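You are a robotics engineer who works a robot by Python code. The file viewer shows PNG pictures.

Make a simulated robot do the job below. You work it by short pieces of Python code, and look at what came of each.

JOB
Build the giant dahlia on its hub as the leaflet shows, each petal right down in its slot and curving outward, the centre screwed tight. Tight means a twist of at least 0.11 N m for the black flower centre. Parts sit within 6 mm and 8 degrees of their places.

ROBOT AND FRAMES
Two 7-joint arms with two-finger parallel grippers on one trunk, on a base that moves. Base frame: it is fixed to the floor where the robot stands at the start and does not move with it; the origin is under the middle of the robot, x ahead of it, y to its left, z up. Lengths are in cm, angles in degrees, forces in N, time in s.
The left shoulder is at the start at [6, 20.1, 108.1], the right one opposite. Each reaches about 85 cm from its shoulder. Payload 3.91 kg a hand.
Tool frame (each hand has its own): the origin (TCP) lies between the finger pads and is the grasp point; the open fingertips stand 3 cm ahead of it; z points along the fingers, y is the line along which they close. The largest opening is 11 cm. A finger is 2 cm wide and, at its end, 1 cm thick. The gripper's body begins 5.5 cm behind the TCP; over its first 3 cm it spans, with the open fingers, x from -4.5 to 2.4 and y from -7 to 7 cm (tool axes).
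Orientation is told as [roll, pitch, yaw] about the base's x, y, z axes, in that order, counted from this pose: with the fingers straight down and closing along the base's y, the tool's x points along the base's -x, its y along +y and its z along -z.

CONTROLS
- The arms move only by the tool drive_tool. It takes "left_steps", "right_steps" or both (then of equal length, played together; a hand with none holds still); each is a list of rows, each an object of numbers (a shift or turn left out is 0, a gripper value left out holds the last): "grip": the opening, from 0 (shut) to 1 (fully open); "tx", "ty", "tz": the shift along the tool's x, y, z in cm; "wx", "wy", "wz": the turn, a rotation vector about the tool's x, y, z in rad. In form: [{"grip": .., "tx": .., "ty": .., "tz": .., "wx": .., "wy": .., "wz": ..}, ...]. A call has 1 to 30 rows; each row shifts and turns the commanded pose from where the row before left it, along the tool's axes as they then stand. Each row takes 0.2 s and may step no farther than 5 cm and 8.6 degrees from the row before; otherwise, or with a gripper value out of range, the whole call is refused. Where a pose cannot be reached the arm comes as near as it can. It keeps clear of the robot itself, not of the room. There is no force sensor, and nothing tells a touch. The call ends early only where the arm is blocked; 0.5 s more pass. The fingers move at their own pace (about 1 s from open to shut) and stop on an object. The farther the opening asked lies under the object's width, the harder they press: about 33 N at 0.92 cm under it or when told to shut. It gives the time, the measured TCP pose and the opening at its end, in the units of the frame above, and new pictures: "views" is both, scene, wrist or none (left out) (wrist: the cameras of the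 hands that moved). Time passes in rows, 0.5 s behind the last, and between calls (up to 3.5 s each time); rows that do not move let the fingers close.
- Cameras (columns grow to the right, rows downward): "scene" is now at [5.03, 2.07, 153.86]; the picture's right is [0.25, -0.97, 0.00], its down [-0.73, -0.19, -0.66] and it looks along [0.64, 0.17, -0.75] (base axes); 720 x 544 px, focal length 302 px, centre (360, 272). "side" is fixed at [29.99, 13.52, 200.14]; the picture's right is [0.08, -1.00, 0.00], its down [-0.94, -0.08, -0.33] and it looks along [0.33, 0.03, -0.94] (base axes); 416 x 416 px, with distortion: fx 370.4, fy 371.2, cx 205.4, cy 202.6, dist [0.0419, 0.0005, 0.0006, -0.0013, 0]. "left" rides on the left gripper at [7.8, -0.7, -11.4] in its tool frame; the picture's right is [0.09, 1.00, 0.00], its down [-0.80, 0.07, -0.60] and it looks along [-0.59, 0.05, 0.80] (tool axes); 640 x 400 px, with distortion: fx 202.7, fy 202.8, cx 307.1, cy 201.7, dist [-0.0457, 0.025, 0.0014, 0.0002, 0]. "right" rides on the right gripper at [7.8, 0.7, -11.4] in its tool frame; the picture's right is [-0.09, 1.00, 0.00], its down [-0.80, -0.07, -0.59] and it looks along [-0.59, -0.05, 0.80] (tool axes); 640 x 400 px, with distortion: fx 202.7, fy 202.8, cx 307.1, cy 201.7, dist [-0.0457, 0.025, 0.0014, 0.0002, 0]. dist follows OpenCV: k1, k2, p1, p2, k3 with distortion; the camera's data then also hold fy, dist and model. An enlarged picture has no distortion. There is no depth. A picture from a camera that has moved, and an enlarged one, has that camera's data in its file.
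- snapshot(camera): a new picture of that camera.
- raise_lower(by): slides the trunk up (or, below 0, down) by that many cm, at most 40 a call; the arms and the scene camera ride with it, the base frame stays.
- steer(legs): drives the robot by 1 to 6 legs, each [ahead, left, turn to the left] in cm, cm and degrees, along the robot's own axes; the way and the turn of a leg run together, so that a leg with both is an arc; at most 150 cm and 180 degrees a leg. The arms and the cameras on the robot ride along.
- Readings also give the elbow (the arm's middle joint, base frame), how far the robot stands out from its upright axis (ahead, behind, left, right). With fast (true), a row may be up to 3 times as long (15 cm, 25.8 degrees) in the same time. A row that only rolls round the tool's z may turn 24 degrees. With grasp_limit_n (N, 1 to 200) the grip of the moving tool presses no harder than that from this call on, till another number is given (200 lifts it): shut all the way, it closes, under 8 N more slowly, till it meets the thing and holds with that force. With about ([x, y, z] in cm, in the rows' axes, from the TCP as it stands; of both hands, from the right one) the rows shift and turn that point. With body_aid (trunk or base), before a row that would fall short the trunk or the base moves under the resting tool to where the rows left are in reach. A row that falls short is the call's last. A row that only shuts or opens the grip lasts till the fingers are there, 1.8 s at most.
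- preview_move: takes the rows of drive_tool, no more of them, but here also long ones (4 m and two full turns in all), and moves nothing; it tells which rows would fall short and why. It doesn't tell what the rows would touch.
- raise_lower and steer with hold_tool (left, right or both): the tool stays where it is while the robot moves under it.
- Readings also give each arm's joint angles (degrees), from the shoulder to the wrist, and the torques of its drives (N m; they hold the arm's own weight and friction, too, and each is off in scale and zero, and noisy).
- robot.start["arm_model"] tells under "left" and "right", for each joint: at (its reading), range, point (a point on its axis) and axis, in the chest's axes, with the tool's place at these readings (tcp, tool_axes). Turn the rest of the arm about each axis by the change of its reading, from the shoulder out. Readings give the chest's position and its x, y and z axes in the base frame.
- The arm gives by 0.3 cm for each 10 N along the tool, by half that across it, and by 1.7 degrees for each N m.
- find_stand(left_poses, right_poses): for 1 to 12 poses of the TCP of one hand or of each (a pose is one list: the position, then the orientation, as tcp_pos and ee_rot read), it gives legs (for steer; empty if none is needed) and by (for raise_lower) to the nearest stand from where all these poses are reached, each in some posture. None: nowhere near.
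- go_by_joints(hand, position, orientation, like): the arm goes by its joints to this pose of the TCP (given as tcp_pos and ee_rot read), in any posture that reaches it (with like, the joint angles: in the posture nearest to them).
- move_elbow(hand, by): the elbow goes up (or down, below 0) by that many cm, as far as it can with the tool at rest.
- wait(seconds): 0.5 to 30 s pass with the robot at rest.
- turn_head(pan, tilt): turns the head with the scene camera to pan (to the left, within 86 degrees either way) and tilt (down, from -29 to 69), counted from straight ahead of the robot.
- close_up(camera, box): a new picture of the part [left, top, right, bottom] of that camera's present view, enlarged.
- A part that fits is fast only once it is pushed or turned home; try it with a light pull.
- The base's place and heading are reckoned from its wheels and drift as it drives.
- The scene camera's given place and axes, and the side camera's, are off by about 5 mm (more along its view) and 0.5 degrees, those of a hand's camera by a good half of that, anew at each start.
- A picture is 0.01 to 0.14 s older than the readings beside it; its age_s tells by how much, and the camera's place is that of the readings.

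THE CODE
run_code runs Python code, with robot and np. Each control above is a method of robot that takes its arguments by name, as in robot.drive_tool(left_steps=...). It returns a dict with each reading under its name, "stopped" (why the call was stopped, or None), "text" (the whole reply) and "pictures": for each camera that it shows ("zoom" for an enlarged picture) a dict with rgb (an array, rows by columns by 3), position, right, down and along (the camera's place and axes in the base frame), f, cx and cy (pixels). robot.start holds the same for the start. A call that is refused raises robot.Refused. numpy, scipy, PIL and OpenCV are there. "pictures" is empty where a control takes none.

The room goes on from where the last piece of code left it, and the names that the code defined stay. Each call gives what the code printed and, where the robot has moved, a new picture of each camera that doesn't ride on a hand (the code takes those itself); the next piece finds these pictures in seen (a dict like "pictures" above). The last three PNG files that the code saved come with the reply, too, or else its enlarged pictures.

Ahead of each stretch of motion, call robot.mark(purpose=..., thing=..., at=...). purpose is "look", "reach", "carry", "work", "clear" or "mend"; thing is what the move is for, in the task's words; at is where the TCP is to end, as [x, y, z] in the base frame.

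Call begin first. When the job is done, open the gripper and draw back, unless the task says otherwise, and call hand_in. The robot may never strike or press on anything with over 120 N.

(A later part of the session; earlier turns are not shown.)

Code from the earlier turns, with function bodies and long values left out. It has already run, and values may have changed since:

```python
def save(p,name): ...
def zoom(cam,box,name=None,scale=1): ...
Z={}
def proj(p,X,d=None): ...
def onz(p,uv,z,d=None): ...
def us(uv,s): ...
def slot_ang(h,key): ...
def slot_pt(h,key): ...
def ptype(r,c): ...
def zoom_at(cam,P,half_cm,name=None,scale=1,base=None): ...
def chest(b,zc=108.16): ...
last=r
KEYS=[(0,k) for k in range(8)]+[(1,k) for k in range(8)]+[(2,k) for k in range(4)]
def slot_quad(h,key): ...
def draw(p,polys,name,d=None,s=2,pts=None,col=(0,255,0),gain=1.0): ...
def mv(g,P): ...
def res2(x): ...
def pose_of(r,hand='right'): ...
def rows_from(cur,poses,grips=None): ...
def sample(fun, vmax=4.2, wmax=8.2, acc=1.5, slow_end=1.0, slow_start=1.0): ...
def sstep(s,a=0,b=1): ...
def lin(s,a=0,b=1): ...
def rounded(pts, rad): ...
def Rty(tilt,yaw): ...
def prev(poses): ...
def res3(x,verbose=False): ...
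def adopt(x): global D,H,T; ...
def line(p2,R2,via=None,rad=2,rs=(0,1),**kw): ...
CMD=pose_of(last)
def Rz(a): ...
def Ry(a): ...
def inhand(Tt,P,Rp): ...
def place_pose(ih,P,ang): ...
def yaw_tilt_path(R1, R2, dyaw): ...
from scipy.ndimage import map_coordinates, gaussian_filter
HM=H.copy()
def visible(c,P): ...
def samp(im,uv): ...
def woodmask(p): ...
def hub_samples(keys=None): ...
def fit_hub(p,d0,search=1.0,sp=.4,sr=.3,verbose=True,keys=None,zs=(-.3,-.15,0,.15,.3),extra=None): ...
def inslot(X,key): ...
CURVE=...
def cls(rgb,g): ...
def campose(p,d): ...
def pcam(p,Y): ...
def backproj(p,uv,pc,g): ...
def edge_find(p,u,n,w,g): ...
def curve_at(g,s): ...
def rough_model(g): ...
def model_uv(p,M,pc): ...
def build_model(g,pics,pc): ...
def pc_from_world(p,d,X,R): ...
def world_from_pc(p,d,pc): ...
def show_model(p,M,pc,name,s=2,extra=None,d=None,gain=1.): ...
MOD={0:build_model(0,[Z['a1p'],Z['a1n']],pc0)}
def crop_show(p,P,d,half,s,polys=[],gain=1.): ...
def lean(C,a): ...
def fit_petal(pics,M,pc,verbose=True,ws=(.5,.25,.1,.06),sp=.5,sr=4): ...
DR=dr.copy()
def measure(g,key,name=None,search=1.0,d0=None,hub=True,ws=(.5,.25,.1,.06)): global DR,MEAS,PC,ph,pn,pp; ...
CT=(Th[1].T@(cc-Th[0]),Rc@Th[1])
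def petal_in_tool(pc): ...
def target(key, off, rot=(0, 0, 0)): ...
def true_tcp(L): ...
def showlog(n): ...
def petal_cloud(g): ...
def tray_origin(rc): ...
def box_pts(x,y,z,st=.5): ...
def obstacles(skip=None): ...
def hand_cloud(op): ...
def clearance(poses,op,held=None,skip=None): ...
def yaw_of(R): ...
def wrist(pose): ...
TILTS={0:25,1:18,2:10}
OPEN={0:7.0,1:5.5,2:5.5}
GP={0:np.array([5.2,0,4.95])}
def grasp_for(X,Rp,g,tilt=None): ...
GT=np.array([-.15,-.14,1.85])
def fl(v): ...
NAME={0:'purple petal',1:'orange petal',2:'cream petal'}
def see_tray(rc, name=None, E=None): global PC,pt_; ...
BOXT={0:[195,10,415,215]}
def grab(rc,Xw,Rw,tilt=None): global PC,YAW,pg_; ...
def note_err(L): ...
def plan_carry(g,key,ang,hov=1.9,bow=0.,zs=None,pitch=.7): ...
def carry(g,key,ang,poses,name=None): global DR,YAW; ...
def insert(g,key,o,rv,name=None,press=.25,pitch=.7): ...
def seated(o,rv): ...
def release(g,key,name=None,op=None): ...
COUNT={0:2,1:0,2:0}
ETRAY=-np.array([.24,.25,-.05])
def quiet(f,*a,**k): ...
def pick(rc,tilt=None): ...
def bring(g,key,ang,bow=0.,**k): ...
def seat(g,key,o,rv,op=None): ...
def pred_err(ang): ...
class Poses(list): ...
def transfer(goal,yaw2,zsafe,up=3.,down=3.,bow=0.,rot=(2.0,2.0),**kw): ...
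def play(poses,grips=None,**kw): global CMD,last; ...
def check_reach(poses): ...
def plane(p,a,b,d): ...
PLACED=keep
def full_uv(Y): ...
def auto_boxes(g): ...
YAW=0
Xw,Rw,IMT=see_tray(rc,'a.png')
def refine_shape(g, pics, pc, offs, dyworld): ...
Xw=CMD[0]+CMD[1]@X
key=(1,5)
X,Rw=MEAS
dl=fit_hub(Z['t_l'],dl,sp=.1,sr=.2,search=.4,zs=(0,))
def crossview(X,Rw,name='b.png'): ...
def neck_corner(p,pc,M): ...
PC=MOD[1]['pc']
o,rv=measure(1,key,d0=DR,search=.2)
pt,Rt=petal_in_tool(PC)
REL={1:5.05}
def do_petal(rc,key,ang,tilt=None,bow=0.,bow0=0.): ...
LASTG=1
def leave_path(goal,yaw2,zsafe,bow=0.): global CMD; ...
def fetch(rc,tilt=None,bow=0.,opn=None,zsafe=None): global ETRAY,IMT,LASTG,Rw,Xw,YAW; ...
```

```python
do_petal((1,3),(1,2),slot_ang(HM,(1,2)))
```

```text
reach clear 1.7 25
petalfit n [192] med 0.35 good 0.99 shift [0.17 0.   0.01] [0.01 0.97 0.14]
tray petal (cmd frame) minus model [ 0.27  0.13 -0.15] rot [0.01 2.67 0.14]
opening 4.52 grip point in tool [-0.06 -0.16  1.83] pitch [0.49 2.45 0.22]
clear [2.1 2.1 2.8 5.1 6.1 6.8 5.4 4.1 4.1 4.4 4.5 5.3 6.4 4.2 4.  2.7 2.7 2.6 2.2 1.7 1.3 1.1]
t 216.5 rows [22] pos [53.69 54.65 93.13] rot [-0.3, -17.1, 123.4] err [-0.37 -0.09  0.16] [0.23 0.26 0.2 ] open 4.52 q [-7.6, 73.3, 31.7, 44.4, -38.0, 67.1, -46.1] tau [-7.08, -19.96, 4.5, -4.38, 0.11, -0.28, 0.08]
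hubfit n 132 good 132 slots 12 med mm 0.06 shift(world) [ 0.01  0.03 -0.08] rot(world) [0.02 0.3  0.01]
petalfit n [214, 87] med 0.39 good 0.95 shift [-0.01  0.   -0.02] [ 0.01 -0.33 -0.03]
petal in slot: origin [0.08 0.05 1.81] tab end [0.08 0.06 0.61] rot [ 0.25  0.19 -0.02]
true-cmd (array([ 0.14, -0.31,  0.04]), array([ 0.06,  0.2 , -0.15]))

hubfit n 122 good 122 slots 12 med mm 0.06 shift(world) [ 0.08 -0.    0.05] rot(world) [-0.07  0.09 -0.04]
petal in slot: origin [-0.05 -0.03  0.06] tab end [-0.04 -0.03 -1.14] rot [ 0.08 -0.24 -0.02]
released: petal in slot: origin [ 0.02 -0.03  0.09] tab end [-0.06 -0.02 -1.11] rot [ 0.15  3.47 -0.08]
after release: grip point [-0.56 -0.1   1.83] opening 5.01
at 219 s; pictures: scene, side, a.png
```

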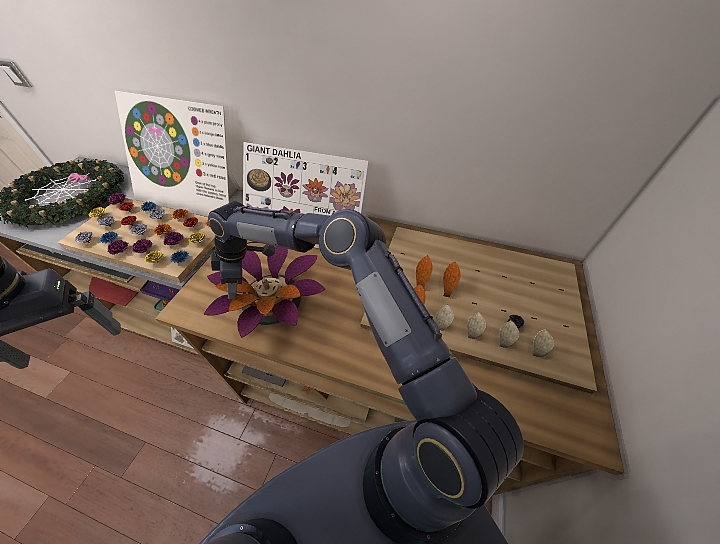

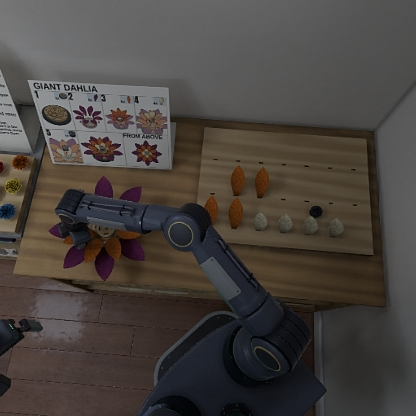

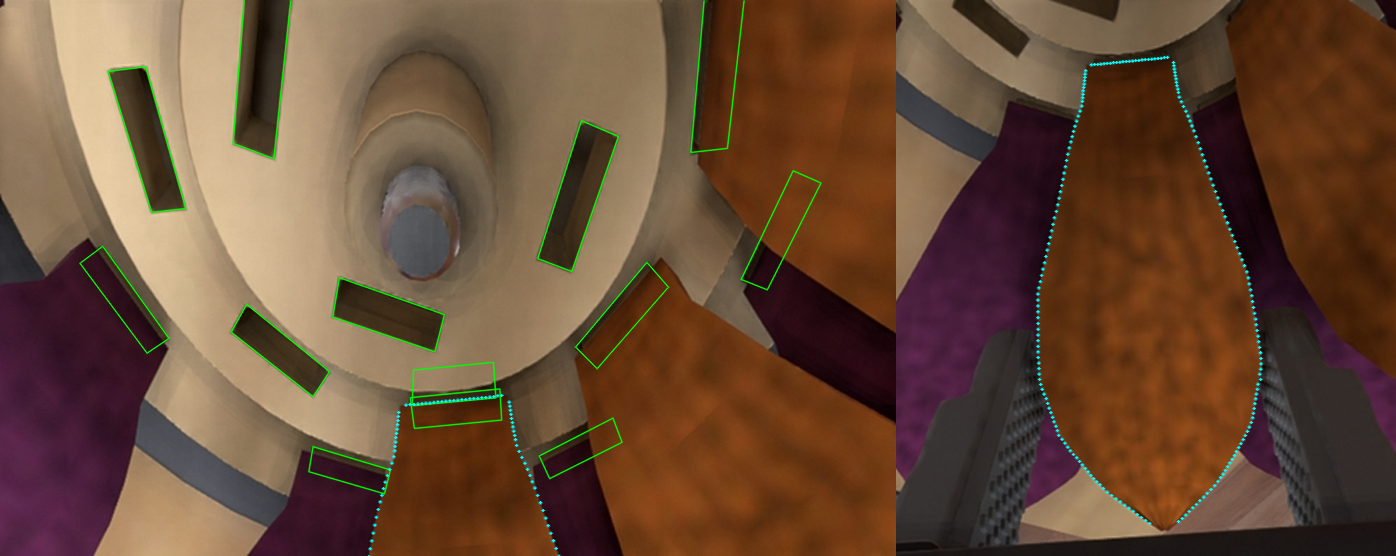

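```python
do_petal((1,2),(1,1),slot_ang(HM,(1,1)))
```

```text
reach clear 1.7 20
petalfit n [193] med 0.33 good 0.98 shift [-0.05 -0.05 -0.17] [-0.09  0.84  0.28]
tray petal (cmd frame) minus model [ 0.11  0.06 -0.3 ] rot [-0.09  2.54  0.28]
opening 4.58 grip point in tool [-0.31 -0.16  1.72] pitch [-0.26  2.21 -0.24]
clear [2.2 2.2 2.7 4.9 6.1 4.5 4.4 4.2 4.2 5.2 7.7 5.2 4.1 4.2 4.4 2.9 2.4 1.8 1.4 0.9]
t 231.4 rows [20] pos [59.79 55.4  93.33] rot [0.4, -17.0, 78.7] err [-0.35 -0.19  0.42] [0.44 0.22 0.17] open 4.58 q [-10.3, 72.7, 20.8, 40.8, -38.3, 61.3, -4.3] tau [-7.06, -20.17, 3.91, -4.93, -0.05, -0.46, 0.1]
hubfit n 132 good 130 slots 12 med mm 0.06 shift(world) [ 0.01 -0.25  0.19] rot(world) [0.29 0.15 0.06]
petalfit n [203, 82] med 0.39 good 0.93 shift [-0.01  0.   -0.01] [ 0.17 -0.45  0.01]
petal in slot: origin [-0.15  0.01  2.09] tab end [-0.15  0.02  0.89] rot [ 0.38 -0.    0.07]
true-cmd (array([-0.25, -0.39,  0.21]), array([ 0.22,  0.33, -0.03]))

hubfit n 126 good 126 slots 12 med mm 0.05 shift(world) [-0.04  0.02  0.15] rot(world) [-0.    0.19 -0.1 ]
petal in slot: origin [-0.03 -0.17  1.41] tab end [-0.05 -0.17  0.21] rot [-0.03  0.74  0.  ]
hubfit n 125 good 124 slots 12 med mm 0.06 shift(world) [ 0.14 -0.15 -0.12] rot(world) [ 0.   -0.09  0.13]
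petal in slot: origin [0.02 0.07 1.39] tab end [-0.    0.07  0.19] rot [0.04 0.89 0.07]
hubfit n 119 good 118 slots 12 med mm 0.06 shift(world) [-0.01  0.02  0.  ] rot(world) [-0.02  0.33 -0.01]
petal in slot: origin [0.01 0.04 0.07] tab end [-0.04  0.04 -1.13] rot [ 0.03  2.16 -0.09]
released: petal in slot: origin [0.02 0.04 0.09] tab end [-0.05  0.05 -1.11] rot [0.31 3.47 0.03]
after release: grip point [-0.62 -0.18  1.58] opening 5.08
at 236 s; pictures: scene, side, a.png
```

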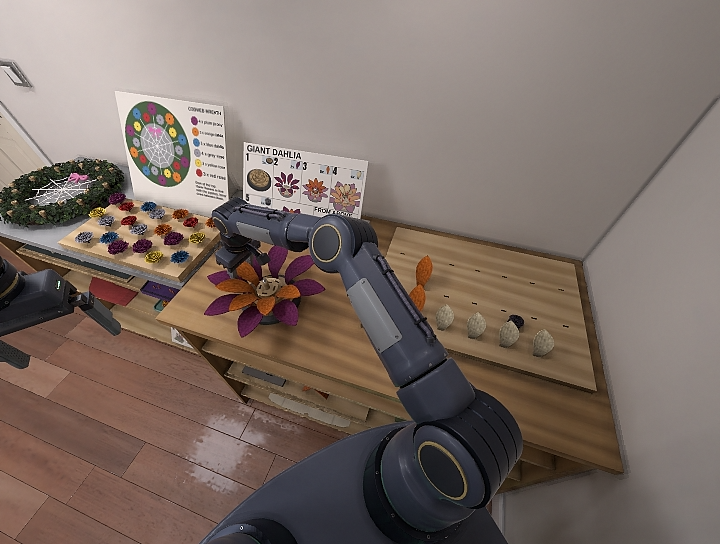

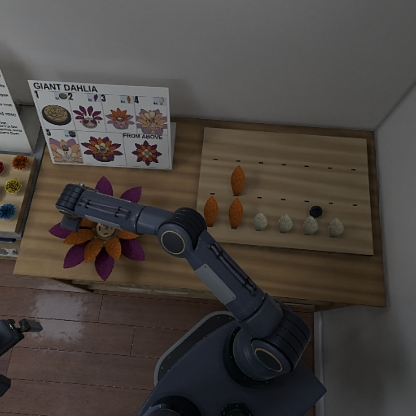

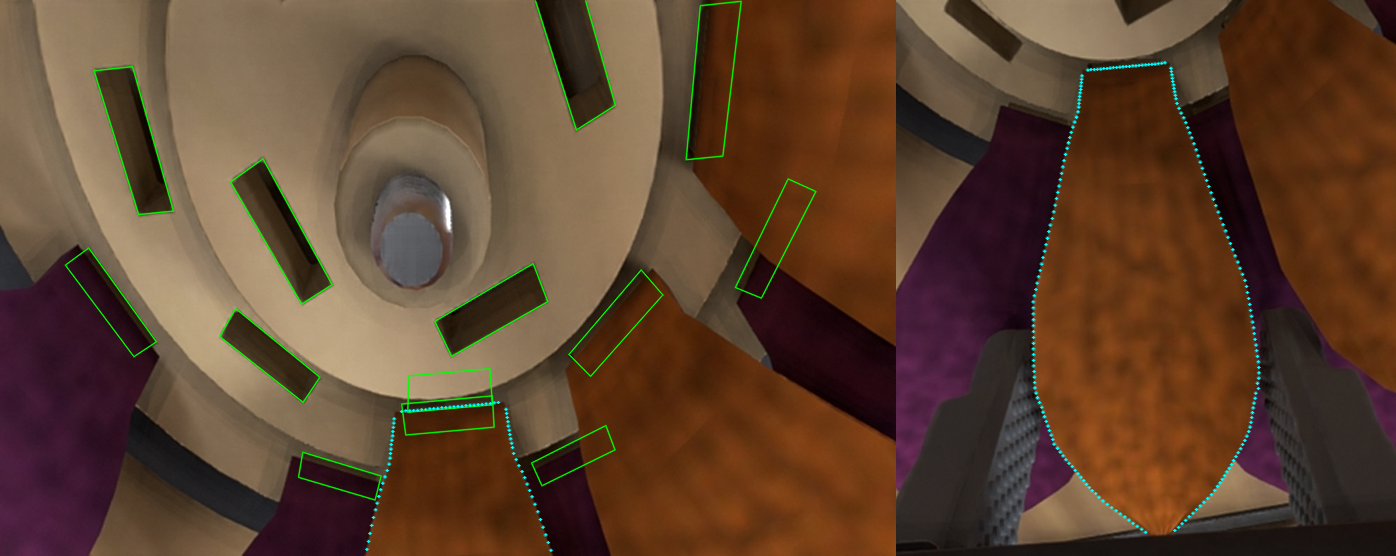

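```python
do_petal((0,1),(1,0),slot_ang(HM,(1,0)))
```

```text
reach clear 1.6 16
petalfit n [180] med 0.31 good 0.97 shift [ 0.16  0.11 -0.05] [-0.17  0.97  0.08]
tray petal (cmd frame) minus model [ 0.25  0.19 -0.27] rot [-0.17  2.67  0.08]
opening 4.57 grip point in tool [-0.19 -0.15  1.69] pitch [-1.23  2.41  0.04]
clear [2.1 2.1 2.6 4.8 6.  6.2 6.3 6.7 5.1 4.1 4.  4.1 3.8 3.1 1.9 1.5 1.1]
t 246.9 rows [17] pos [64.97 52.31 93.08] rot [0.7, -17.0, 32.7] err [-0.26 -0.07  0.18] [-0.16 -0.15 -0.19] open 4.57 q [-13.2, 71.4, 7.4, 41.1, -38.0, 61.3, 40.9] tau [-7.09, -20.0, 2.52, -5.53, -0.23, -0.36, 0.08]
hubfit n 139 good 134 slots 11 med mm 0.05 shift(world) [-0.    0.05 -0.  ] rot(world) [-0.14 -0.21 -0.28]
petalfit n [211, 83] med 0.41 good 0.93 shift [-0.   -0.   -0.03] [ 0.21 -0.81  0.06]
petal in slot: origin [ 0.11 -0.04  1.86] tab end [ 0.11 -0.04  0.66] rot [-0.03 -0.22 -0.22]
true-cmd (array([-0.4 , -0.06,  0.03]), array([ 0.01,  0.18, -0.27]))

hubfit n 119 good 119 slots 11 med mm 0.07 shift(world) [-0.05  0.12 -0.02] rot(world) [ 0.04 -0.1  -0.1 ]
petal in slot: origin [-0.01 -0.03  0.06] tab end [-0.04 -0.03 -1.14] rot [ 0.29  1.73 -0.12]
released: petal in slot: origin [ 0.03 -0.03  0.08] tab end [-0.04 -0.02 -1.12] rot [ 0.44  3.38 -0.07]
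after release: grip point [-0.41 -0.01  1.57] opening 5.08
at 249 s; pictures: scene, side, a.png
```

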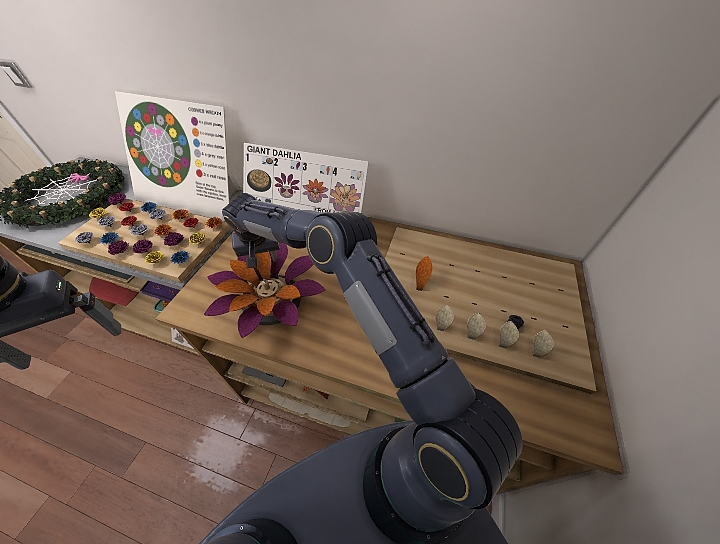

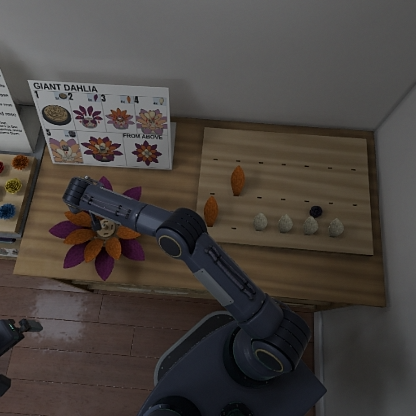

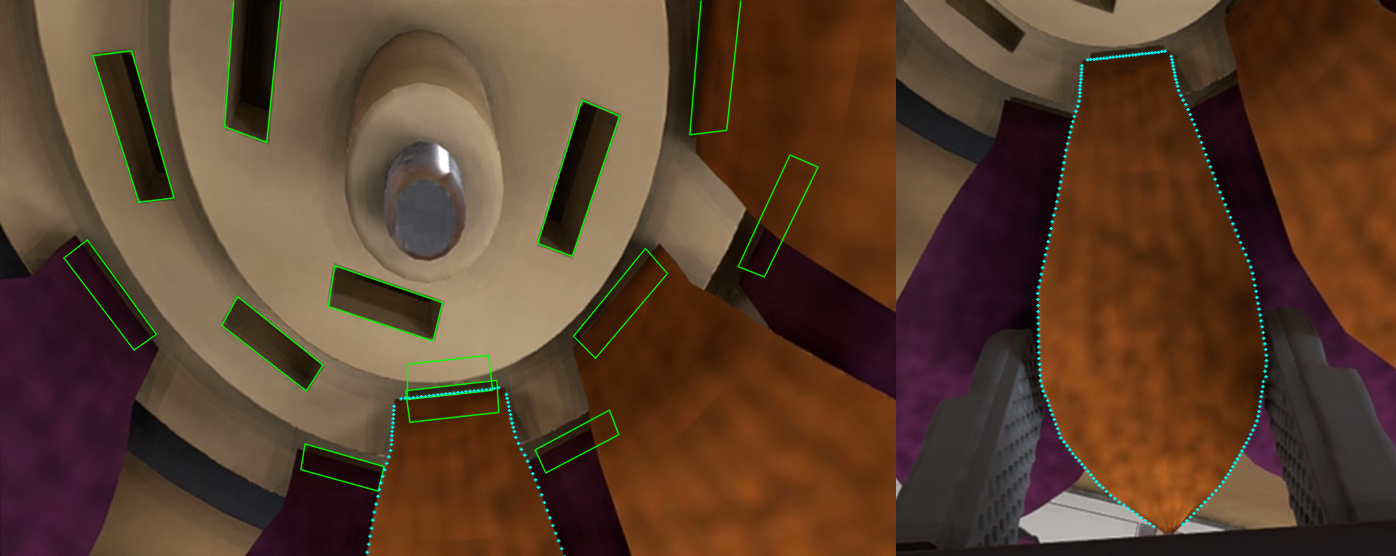

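```python
do_petal((1,1),(1,7),slot_ang(HM,(1,7))-360)
```

```text
reach clear 1.6 15
petalfit n [192] med 0.38 good 0.99 shift [ 0.15 -0.04 -0.01] [-0.16  0.87 -0.07]
tray petal (cmd frame) minus model [ 0.3   0.09 -0.24] rot [-0.16  2.57 -0.07]
opening 4.55 grip point in tool [-0.14 -0.15  1.73] pitch [-0.62  2.49  0.29]
clear [6.6 7.5 7.4 7.4 6.3 4.4 4.3 6.  7.6 5.3 4.3 4.5 3.7 1.9 1.4 1.1]
t 259.5 rows [16] pos [66.14 46.57 93.16] rot [0.6, -17.2, -12.2] err [-0.1   0.07  0.14] [ 0.04 -0.18  0.21] open 4.55 q [-16.3, 68.5, -3.0, 46.0, -35.4, 68.5, 84.8] tau [-6.8, -19.81, 1.99, -5.79, -0.33, -0.21, 0.08]
hubfit n 114 good 114 slots 11 med mm 0.06 shift(world) [0.03 0.19 0.1 ] rot(world) [ 0.   -0.2   0.15]
petalfit n [213, 83] med 0.26 good 0.93 shift [-0.02  0.   -0.02] [ 0.13 -0.26 -0.02]
petal in slot: origin [0.05 0.24 1.99] tab end [0.04 0.24 0.79] rot [0.17 0.24 0.13]
true-cmd (array([-0.19,  0.42,  0.08]), array([0.18, 0.01, 0.07]))

hubfit n 111 good 110 slots 11 med mm 0.05 shift(world) [0.03 0.06 0.03] rot(world) [ 0.08 -0.07  0.01]
petal in slot: origin [ 0.02 -0.04  1.46] tab end [ 0.01 -0.04  0.26] rot [-0.17  0.67 -0.37]
hubfit n 105 good 104 slots 12 med mm 0.06 shift(world) [ 0.03 -0.12  0.03] rot(world) [0.06 0.05 0.13]
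petal in slot: origin [-0.04 -0.04  0.07] tab end [-0.05 -0.03 -1.13] rot [0.28 0.45 0.02]
released: petal in slot: origin [ 0.02 -0.03  0.1 ] tab end [-0.05 -0.03 -1.1 ] rot [0.13 3.68 0.  ]
after release: grip point [-0.58 -0.06  1.69] opening 5.08
at 263 s; pictures: scene, side, a.png
```

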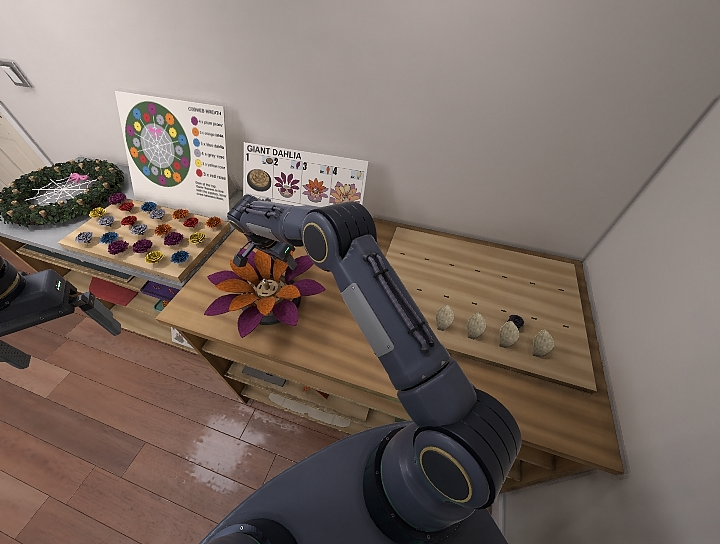

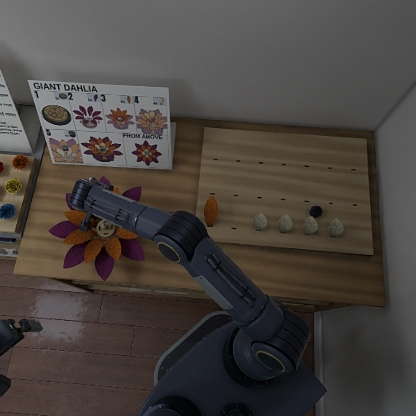

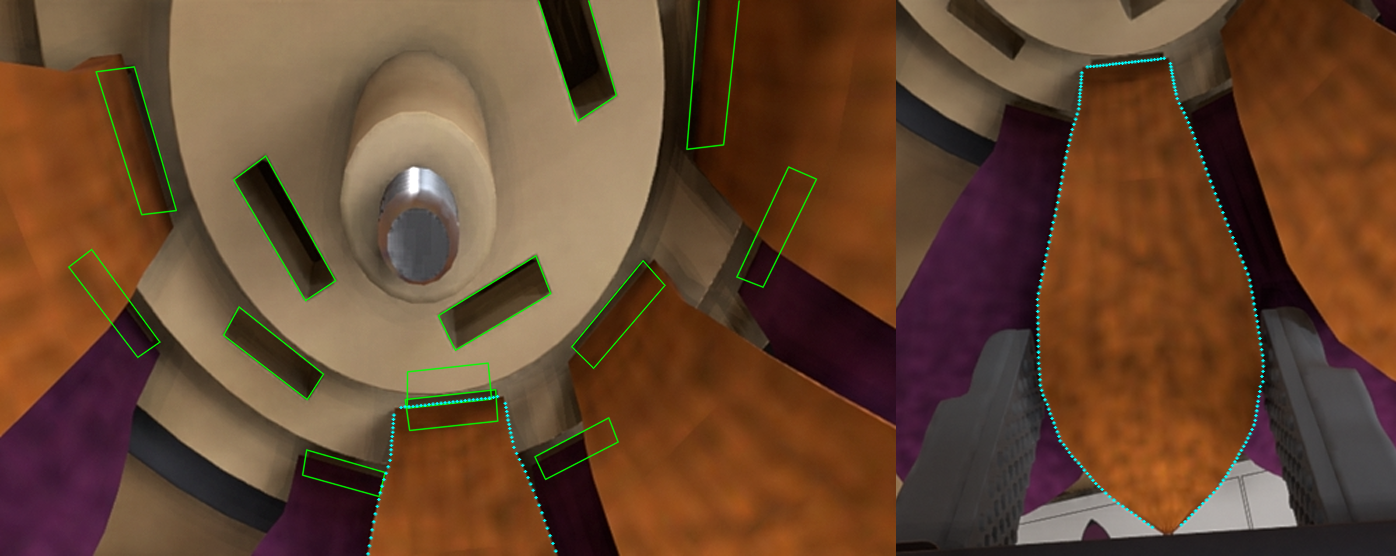

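```python
do_petal((0,0),(1,6),slot_ang(HM,(1,6))-360)
```

```text
reach clear 1.6 12
petalfit n [202] med 0.34 good 0.98 shift [0.05 0.01 0.1 ] [-0.01  0.84  0.14]
tray petal (cmd frame) minus model [ 0.26  0.12 -0.12] rot [-0.01  2.54  0.14]
opening 4.57 grip point in tool [-0.18 -0.15  1.88] pitch [-0.79  2.33  0.61]
clear [10.2 10.9 11.3 12.3 13.3  9.1  5.6  4.2  4.1  3.1  2.9  1.3  0.9  0.8]
t 272.9 rows [14] pos [62.41 41.51 93.34] rot [0.2, -16.9, -57.7] err [-0.23  0.1   0.18] [-0.17  0.3  -0.24] open 4.57 q [-19.3, 65.9, -9.0, 51.8, -26.6, 77.9, 127.2] tau [-6.94, -18.93, 1.15, -5.96, -0.31, 0.12, 0.08]
hubfit n 93 good 93 slots 11 med mm 0.06 shift(world) [-0.01  0.3   0.1 ] rot(world) [-0.33  0.36 -0.36]
petalfit n [208, 78] med 0.35 good 0.97 shift [-0.    0.   -0.03] [ 0.04 -0.99 -0.04]
petal in slot: origin [-0.17 -0.01  1.95] tab end [-0.16 -0.02  0.75] rot [-0.45 -0.37 -0.4 ]
true-cmd (array([-0.02,  0.75,  0.07]), array([ 0.05,  0.29, -0.38]))

hubfit n 93 good 91 slots 11 med mm 0.06 shift(world) [ 0.    0.12 -0.1 ] rot(world) [-0.05  0.07 -0.08]
petal in slot: origin [ 0.08 -0.06  1.49] tab end [ 0.06 -0.05  0.29] rot [0.35 0.91 0.04]
hubfit n 90 good 90 slots 11 med mm 0.06 shift(world) [-0.01 -0.06  0.18] rot(world) [-0.01 -0.05 -0.05]
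petal in slot: origin [-0.01 -0.03  0.1 ] tab end [-0.06 -0.04 -1.1 ] rot [-0.58  2.44 -0.03]
Traceback (most recent call last):
  File "code62", line 1, in <module>
    do_petal((0,0),(1,6),slot_ang(HM,(1,6))-360)
    ~~~~~~~~^^^^^^^^^^^^^^^^^^^^^^^^^^^^^^^^^^^^
  File "code56", line 3, in do_petal
    g=ptype(*rc); fetch(rc,tilt,bow0); pick(rc,tilt); o,rv=bring(g,key,ang,bow); seat(g,key,o,rv,REL.get(g))
                                                                                 ~~~~^^^^^^^^^^^^^^^^^^^^^^^
  File "code43", line 36, in seat
    o,rv=quiet(insert,g,key,o,rv,'a.png'); print('\n'.join(l for l in quiet.out.splitlines() if l.startswith(('petal in','hubfit')))); assert seated(o,rv)
                                                                                                                                              ~~~~~~^^^^^^
AssertionError
at 276 s; pictures: scene, side, a.png
```

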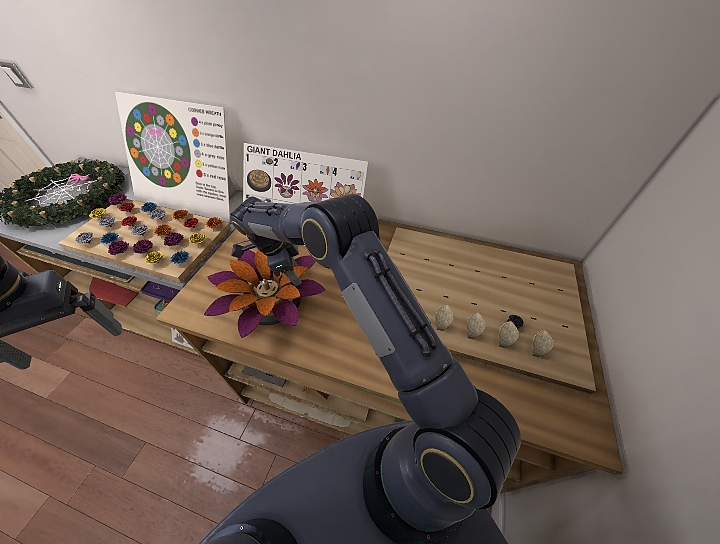

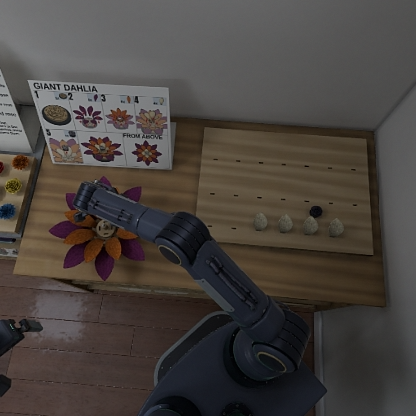

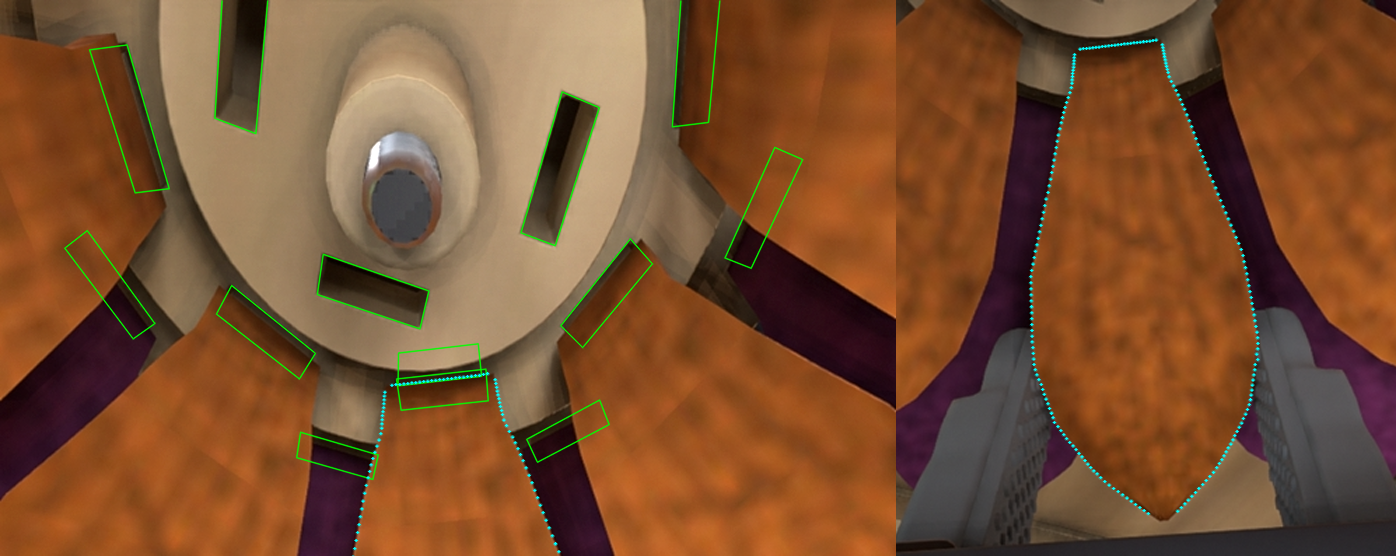

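```python
key=(1,6)
d2=fit_hub(ph,DR,search=.2,keys=[(2,k) for k in range(4)],sr=.3)
X,Rw_=world_from_pc(pp,d2,PC); print(inslot(X,key),last['right_joint torques'])
Z['t_l']=zoom_at('left',np.array([HM[0],HM[1],85.5]),5); dl=fit_hub(Z['t_l'],dl,sp=.1,sr=.2,search=.4,zs=(0,),keys=[(2,k) for k in range(4)])
def neck_lines(keys):
    return [np.array([[-.2,-.9,0],[-.2,.9,0]])@Rz(slot_ang(HM,k)).T+slot_pt(HM,k) for k in keys]
_=draw(Z['t_l'],neck_lines([(1,k) for k in (5,6,7,0,1,2)]),'a.png',dl,gain=1.5)
_=zoom('right',[270,62,335,102],'b.png',1.3)
```

```text
hubfit n 54 good 54 slots 3 med mm 0.06 shift(world) [ 0.01 -0.01 -0.02] rot(world) [ 0.01  0.02 -0.01]
[-0.   -0.03  0.08] [-7.05, -15.28, 2.67, -4.55, 0.2, -0.87, 0.21]
hubfit n 65 good 65 slots 4 med mm 0.06 shift(world) [-0.03  0.02  0.02] rot(world) [-0.    0.01 -0.05]
at 276 s; pictures: a.png, b.png
```

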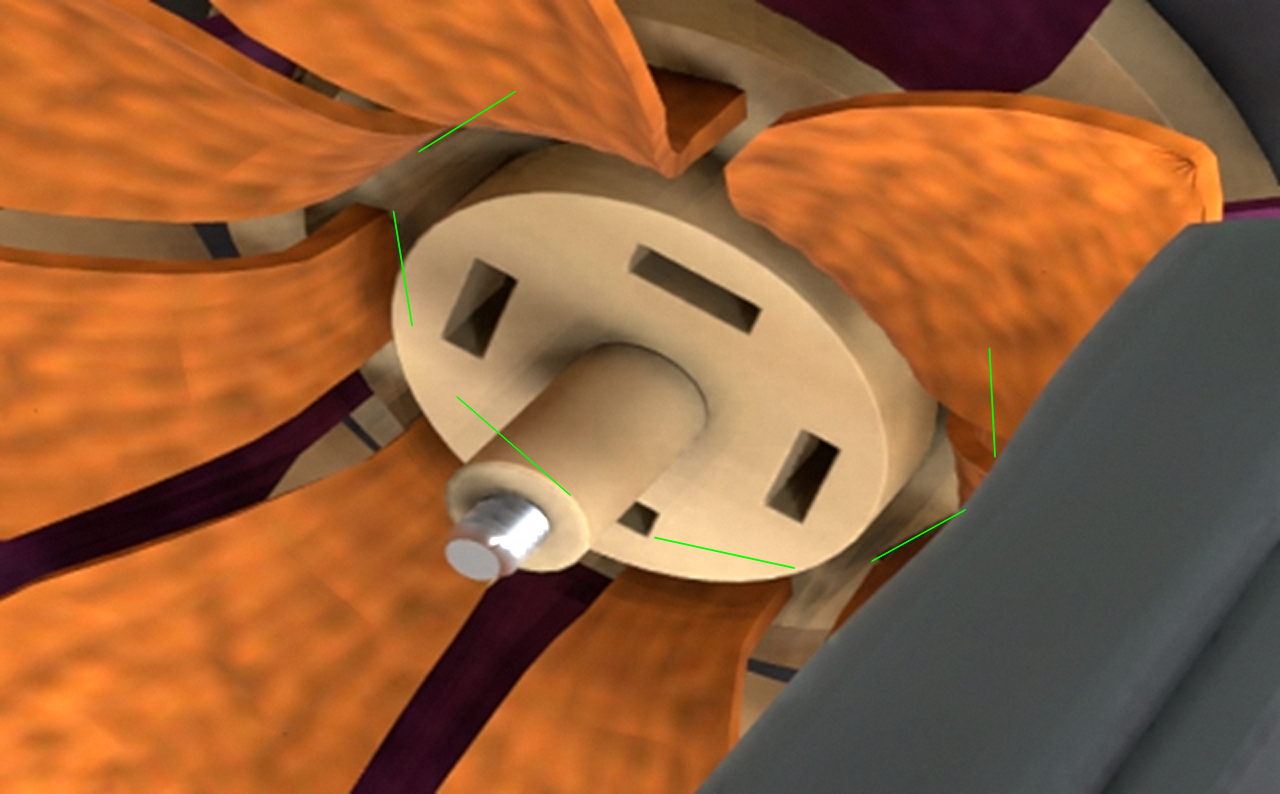

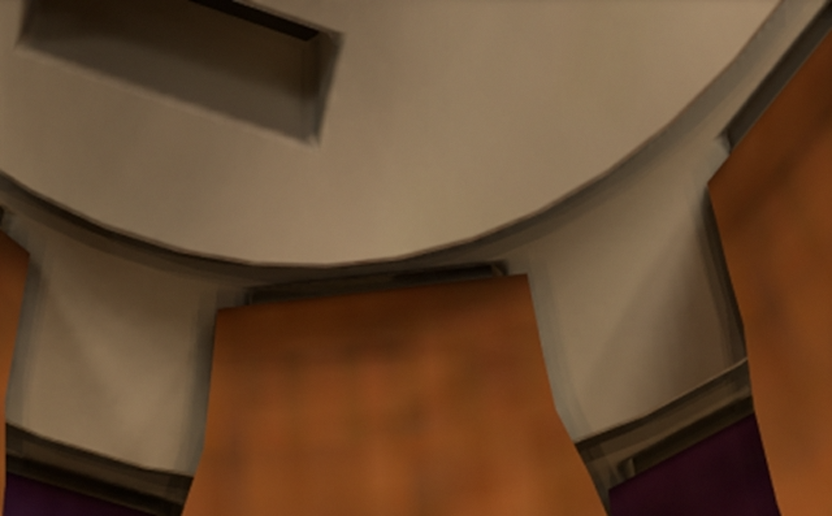

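```python
o,rv=quiet(release,1,key,'a.png',5.05); COUNT[1]+=1; print(quiet.out.splitlines()[-1]); pt,Rt=petal_in_tool(PC); print(pt+Rt@GP[1])
# post and tier sizes from the left camera and this one
for nm,ul,ur in [('screw top',(470,559),None)]:
    print(onz(Z['t_l'],us(ul,2),HM[9],dl)-[HM[0],HM[1],0])
th=np.radians(np.arange(0,360,6)); circ=lambda r_,z:np.c_[HM[0]+r_*np.cos(th),HM[1]+r_*np.sin(th),np.full(len(th),z)]
CIRC=[(2.92,HM[8]),(.8,HM[8]),(.8,HM[8]+2.8),(.3,HM[9])]
i1=draw(Z['t_l'],[circ(*c) for c in CIRC],None,dl,s=1.4); i2=draw(ph,[circ(*c) for c in CIRC],None,DR,s=1.4); save(np.hstack([i1[:,200:700],i2[:,100:750]]),'b.png')
keep=set(PLACED); PLACED|={(2,k) for k in range(4)}
tr=obstacles(skip=(2,0)); a=slot_ang(HM,(2,0))
for tilt in (0,4,8):
    for gx in (1.4,1.7,2.0):
        GP[2]=np.array([gx,0,np.interp(gx,CURVE[2][3:,0],CURVE[2][3:,1])-.05]); p,R=grasp_for(slot_pt(HM,(2,0)),Rz(a)@Ry(1),2,tilt); p=p+R@[0,GT[1],0]
        print(tilt,gx,[float(round(min(tr.query(hand_cloud(op)@R.T+p+[0,0,dz])[0].min() for dz in np.arange(-.3,3,.2)),2)) for op in (4.4,5.0,5.5)])
PLACED=keep
```

```text
petal in slot: origin [ 0.02 -0.03  0.12] tab end [-0.06 -0.03 -1.08] rot [-0.03  3.69 -0.26]
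[-0.43 -0.2   1.75]
[ 0.08 -0.03 89.28]
0 1.4 [0.19, 0.11, 0.11]
0 1.7 [0.47, 0.41, 0.4]
0 2.0 [0.76, 0.71, 0.65]
4 1.4 [0.21, 0.11, 0.13]
4 1.7 [0.5, 0.41, 0.42]
4 2.0 [0.78, 0.72, 0.67]
8 1.4 [0.2, 0.07, 0.12]
8 1.7 [0.48, 0.41, 0.42]
8 2.0 [0.79, 0.72, 0.71]
at 277 s; pictures: scene, side, a.png, b.png
```

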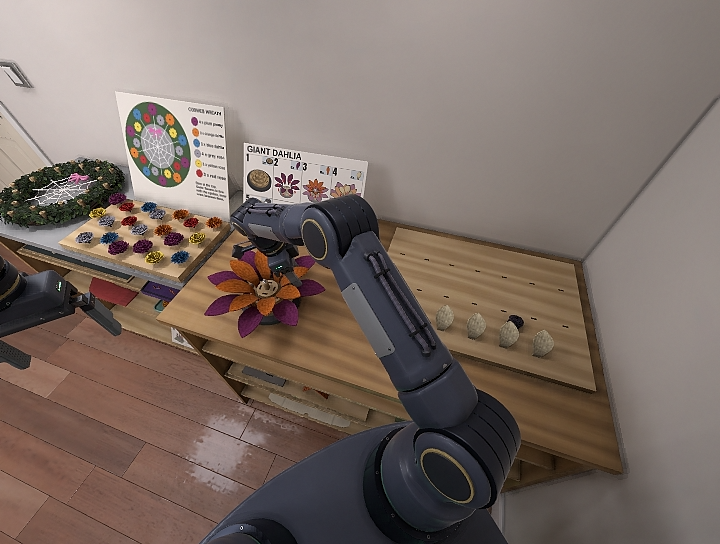

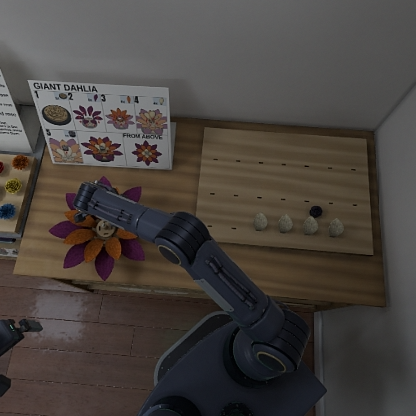

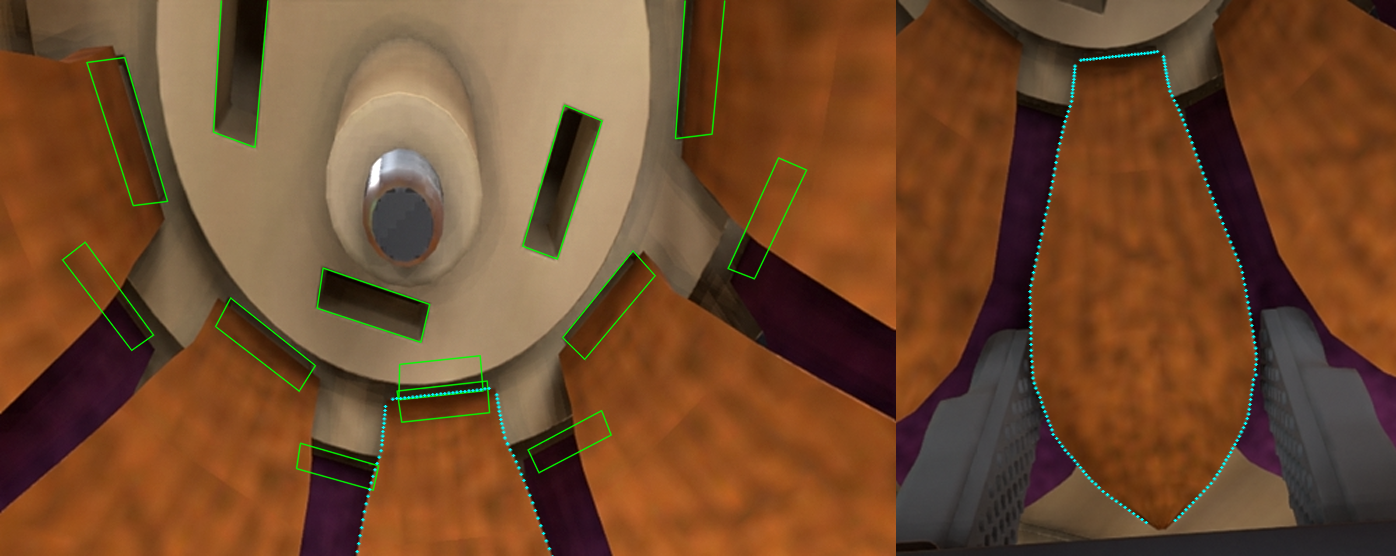

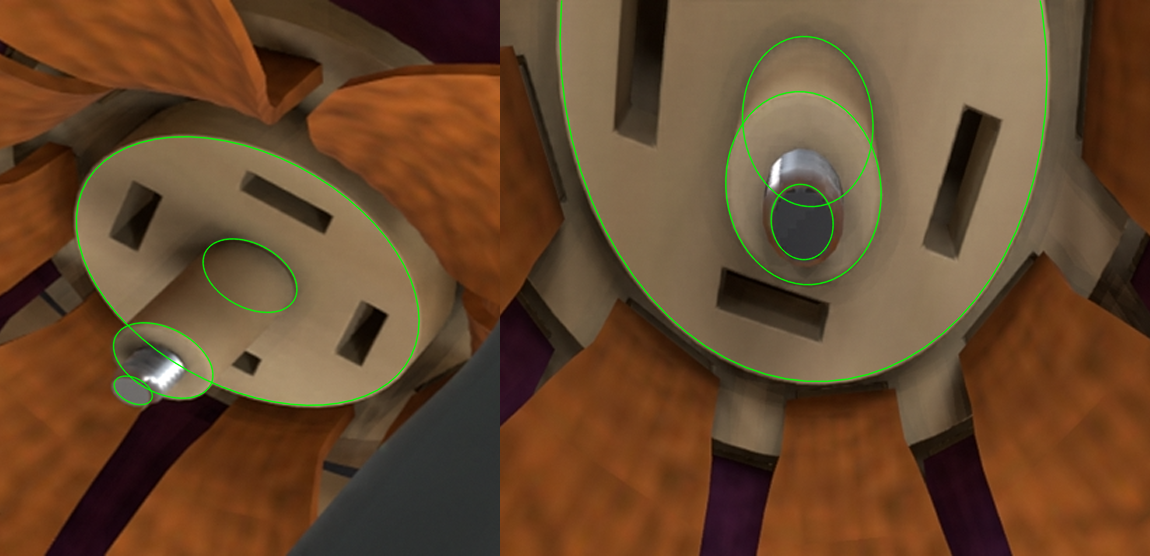

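```python
_hs=hub_samples
def hub_samples(keys=None):
    keys=keys or [k for k in KEYS if k not in PLACED]
    P,N,Tg,K=_hs(keys) if keys else (np.zeros((0,3)),)*3+(np.zeros(0,int),)
    for j,(r_,z,n) in enumerate([(2.895,HM[8],90),(.795,HM[8]+2.8,30)]):
        a=np.linspace(0,2*np.pi,n,endpoint=False); u=np.c_[np.cos(a),np.sin(a),0*a]
        P=np.vstack([P,u*r_+[HM[0],HM[1],z]]); N=np.vstack([N,-u]); Tg=np.vstack([Tg,np.c_[-u[:,1],u[:,0],0*a]]); K=np.r_[K,np.full(n,30+j)]
    return P,N,Tg,K
d2=fit_hub(ph,DR,search=.3); print(inslot(world_from_pc(pp,d2,PC)[0],key))
TILTS[2]=3; GP[2]=np.array([1.7,0,4.6]); OPEN[2]=5.6; MOD[2]=rough_model(2); auto_boxes(2)
rc=(0,2); g=2; LASTG=1
gp,gR=grasp_for(tray_origin(rc),Ry(1.7),g); pre=(gp+[0,0,3.3]-ETRAY,gR)
poses=leave_path(pre,0,CMD[0][2]+5.8); cl=clearance(poses,5.1); print(cl.round(1)); check_reach(poses); assert cl[3:].min()>.8
robot.mark(purpose='reach',thing='cream petal 1',at=fl(gp))
r=play(poses,[None]*6+[5.6/11]*(len(poses)-6)); YAW=0; LASTG=2
pt_=zoom('right',BOXT[2]); pw=zoom('right',[40,40,350,234])
m=cls(gaussian_filter(pw['rgb'].astype(float),(.6,.6,0)),2); save(np.hstack([pw['rgb'],(m[...,None]*np.ones(3)*255).astype(np.uint8)]),'a.png')
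```

```text
hubfit n 135 good 112 slots 5 med mm 0.12 shift(world) [ 0.01 -0.08 -0.22] rot(world) [ 0.13 -0.01  0.11]
[ 0.06 -0.03 -0.11]
[222, 118, 392, 224] [219, 98, 394, 208] [252, 103, 358, 170] [205, 0, 405, 124]
[ 0.1  0.1  2.1  3.4  3.7  6.4  8.  10.9  9.8  7.3  6.6  4.7  2.5  1.7]
t 281.1 rows [14] pos [64.98 -0.82 91.56] rot [0.3, -3.0, -0.1] err [ 0.15 -0.08  0.34] [ 0.3  -0.   -0.08] open 5.6 q [30.1, 16.6, -7.0, 116.4, -25.4, 34.4, 27.7] tau [-3.38, -10.54, 2.38, -3.64, -0.08, -0.01, 0.13]
at 281 s; pictures: scene, side, a.png
```

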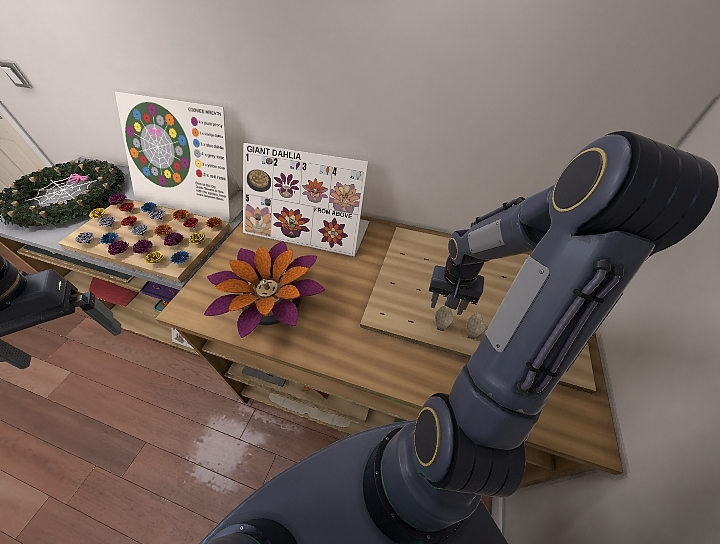

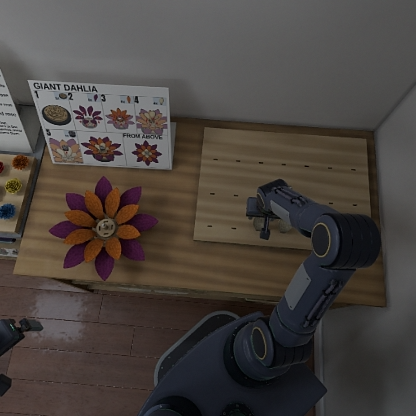

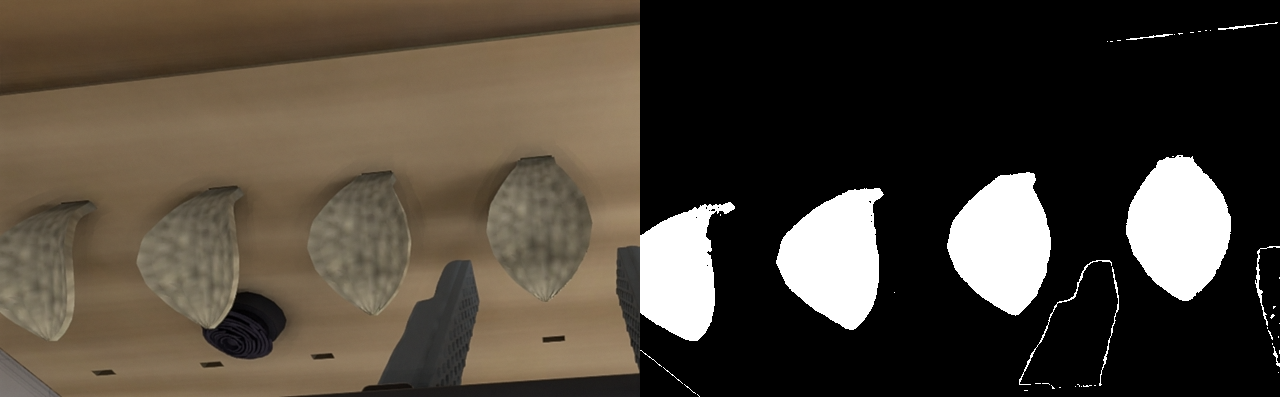

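```python
dS=fit_hub(ph,DR,search=.15,keys=[(2,k) for k in range(4)]) if False else None
_h2=hub_samples; hub_samples=lambda keys=None:_hs([(2,k) for k in range(4)])
dS=fit_hub(ph,DR,search=.15); hub_samples=_h2
lin_=gaussian_filter(ph['rgb'].astype(float).mean(2),.8)
for r0,z in [(2.9,HM[8]),(.8,HM[8]+2.8)]:
    out=[]
    for a in np.radians(np.arange(0,360,12)):
        rr=np.arange(r0-.2,r0+.2,.005); P=np.c_[HM[0]+rr*np.cos(a),HM[1]+rr*np.sin(a),np.full(len(rr),z)]; u=proj(ph,P,dS)
        if u.min()<3 or u[:,1].max()>393: continue
        v=samp(lin_,u); gr=v[:-6]-v[6:]; out.append((rr[3+gr.argmax()],gr.max()))
    print(np.array(out).T.round(2))
Rp=CMD[1].T@Ry(2.); X=CMD[1].T@(tray_origin(rc)-CMD[0]-ETRAY); pc=(CT[1]@Rp,CT[1]@(X-CT[0]))
pc=fit_petal([pt_],MOD[2],pc,ws=(.6,.4,.2,.1),sr=.3)
pw1=zoom('right',[150,90,345,212]); pw2=zoom('right',[30,100,210,212])
Cn,Wn,pcn=refine_shape(2,[pw1,pw2,pt_],pc,[(0,(-1,0,1)),(-1,(-1,0)),(-2,(-1,0)),(-3,(-1,0))],8.02)
```

```text
hubfit n 56 good 56 slots 3 med mm 0.03 shift(world) [-0.   -0.   -0.01] rot(world) [0.   0.   0.04]
[[ 2.94  2.93  2.94  2.95  2.95  2.94  2.95  2.95  2.94  2.94  2.95  2.95  2.95  2.95  2.95  2.95  2.94  2.94]
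 [21.3  23.4  28.01 30.78 32.12 32.46 38.74 41.48 33.89 31.19 30.76 36.89 42.92 52.29 47.45 34.71 24.95 25.29]]
[[ 0.79  0.8   0.8   0.8   0.81  0.86  0.81  0.81  0.81  0.81  0.81  0.8   0.8   0.84  0.81  0.8   0.8   0.79  0.79  0.81  0.81  0.98  0.92  0.89  0.89  0.94
   0.79  0.78  0.78  0.79]
 [ 8.97 13.34 12.77 18.54 28.49 16.46 14.99 12.77 10.77 13.2  12.9   9.62 11.36 15.19 29.65 33.51 25.99 26.74 27.53 24.68 19.21 19.26 38.94 37.81 46.86 42.6
   9.07  9.75 10.35  7.06]]
petalfit n [150] med 0.95 good 0.65 shift [-0.38 -0.16  0.11] [-0.3  -0.94 -0.04]
med 0.73 [69, 13, 69, 67, 7, 0, 1, 0, 0, 0, 0, 0, 55, 0, 70, 1, 39, 0, 70, 12, 70, 1, 5, 0, 0, 0, 0] t [ 0.02 -0.02 -0.56] [-0.02  0.05]
[[-0.2  -0.2  -0.07 -0.06  0.14  0.54  1.34  2.21  3.36  4.34  4.83]
 [-0.3   0.    0.79  1.55  2.36  3.62  4.56  5.1   5.52  5.82  5.85]
 [ 0.9   0.9   0.95  1.2   1.56  2.08  2.31  2.09  1.36  0.23  0.  ]]
at 281 s; pictures: a.png
```

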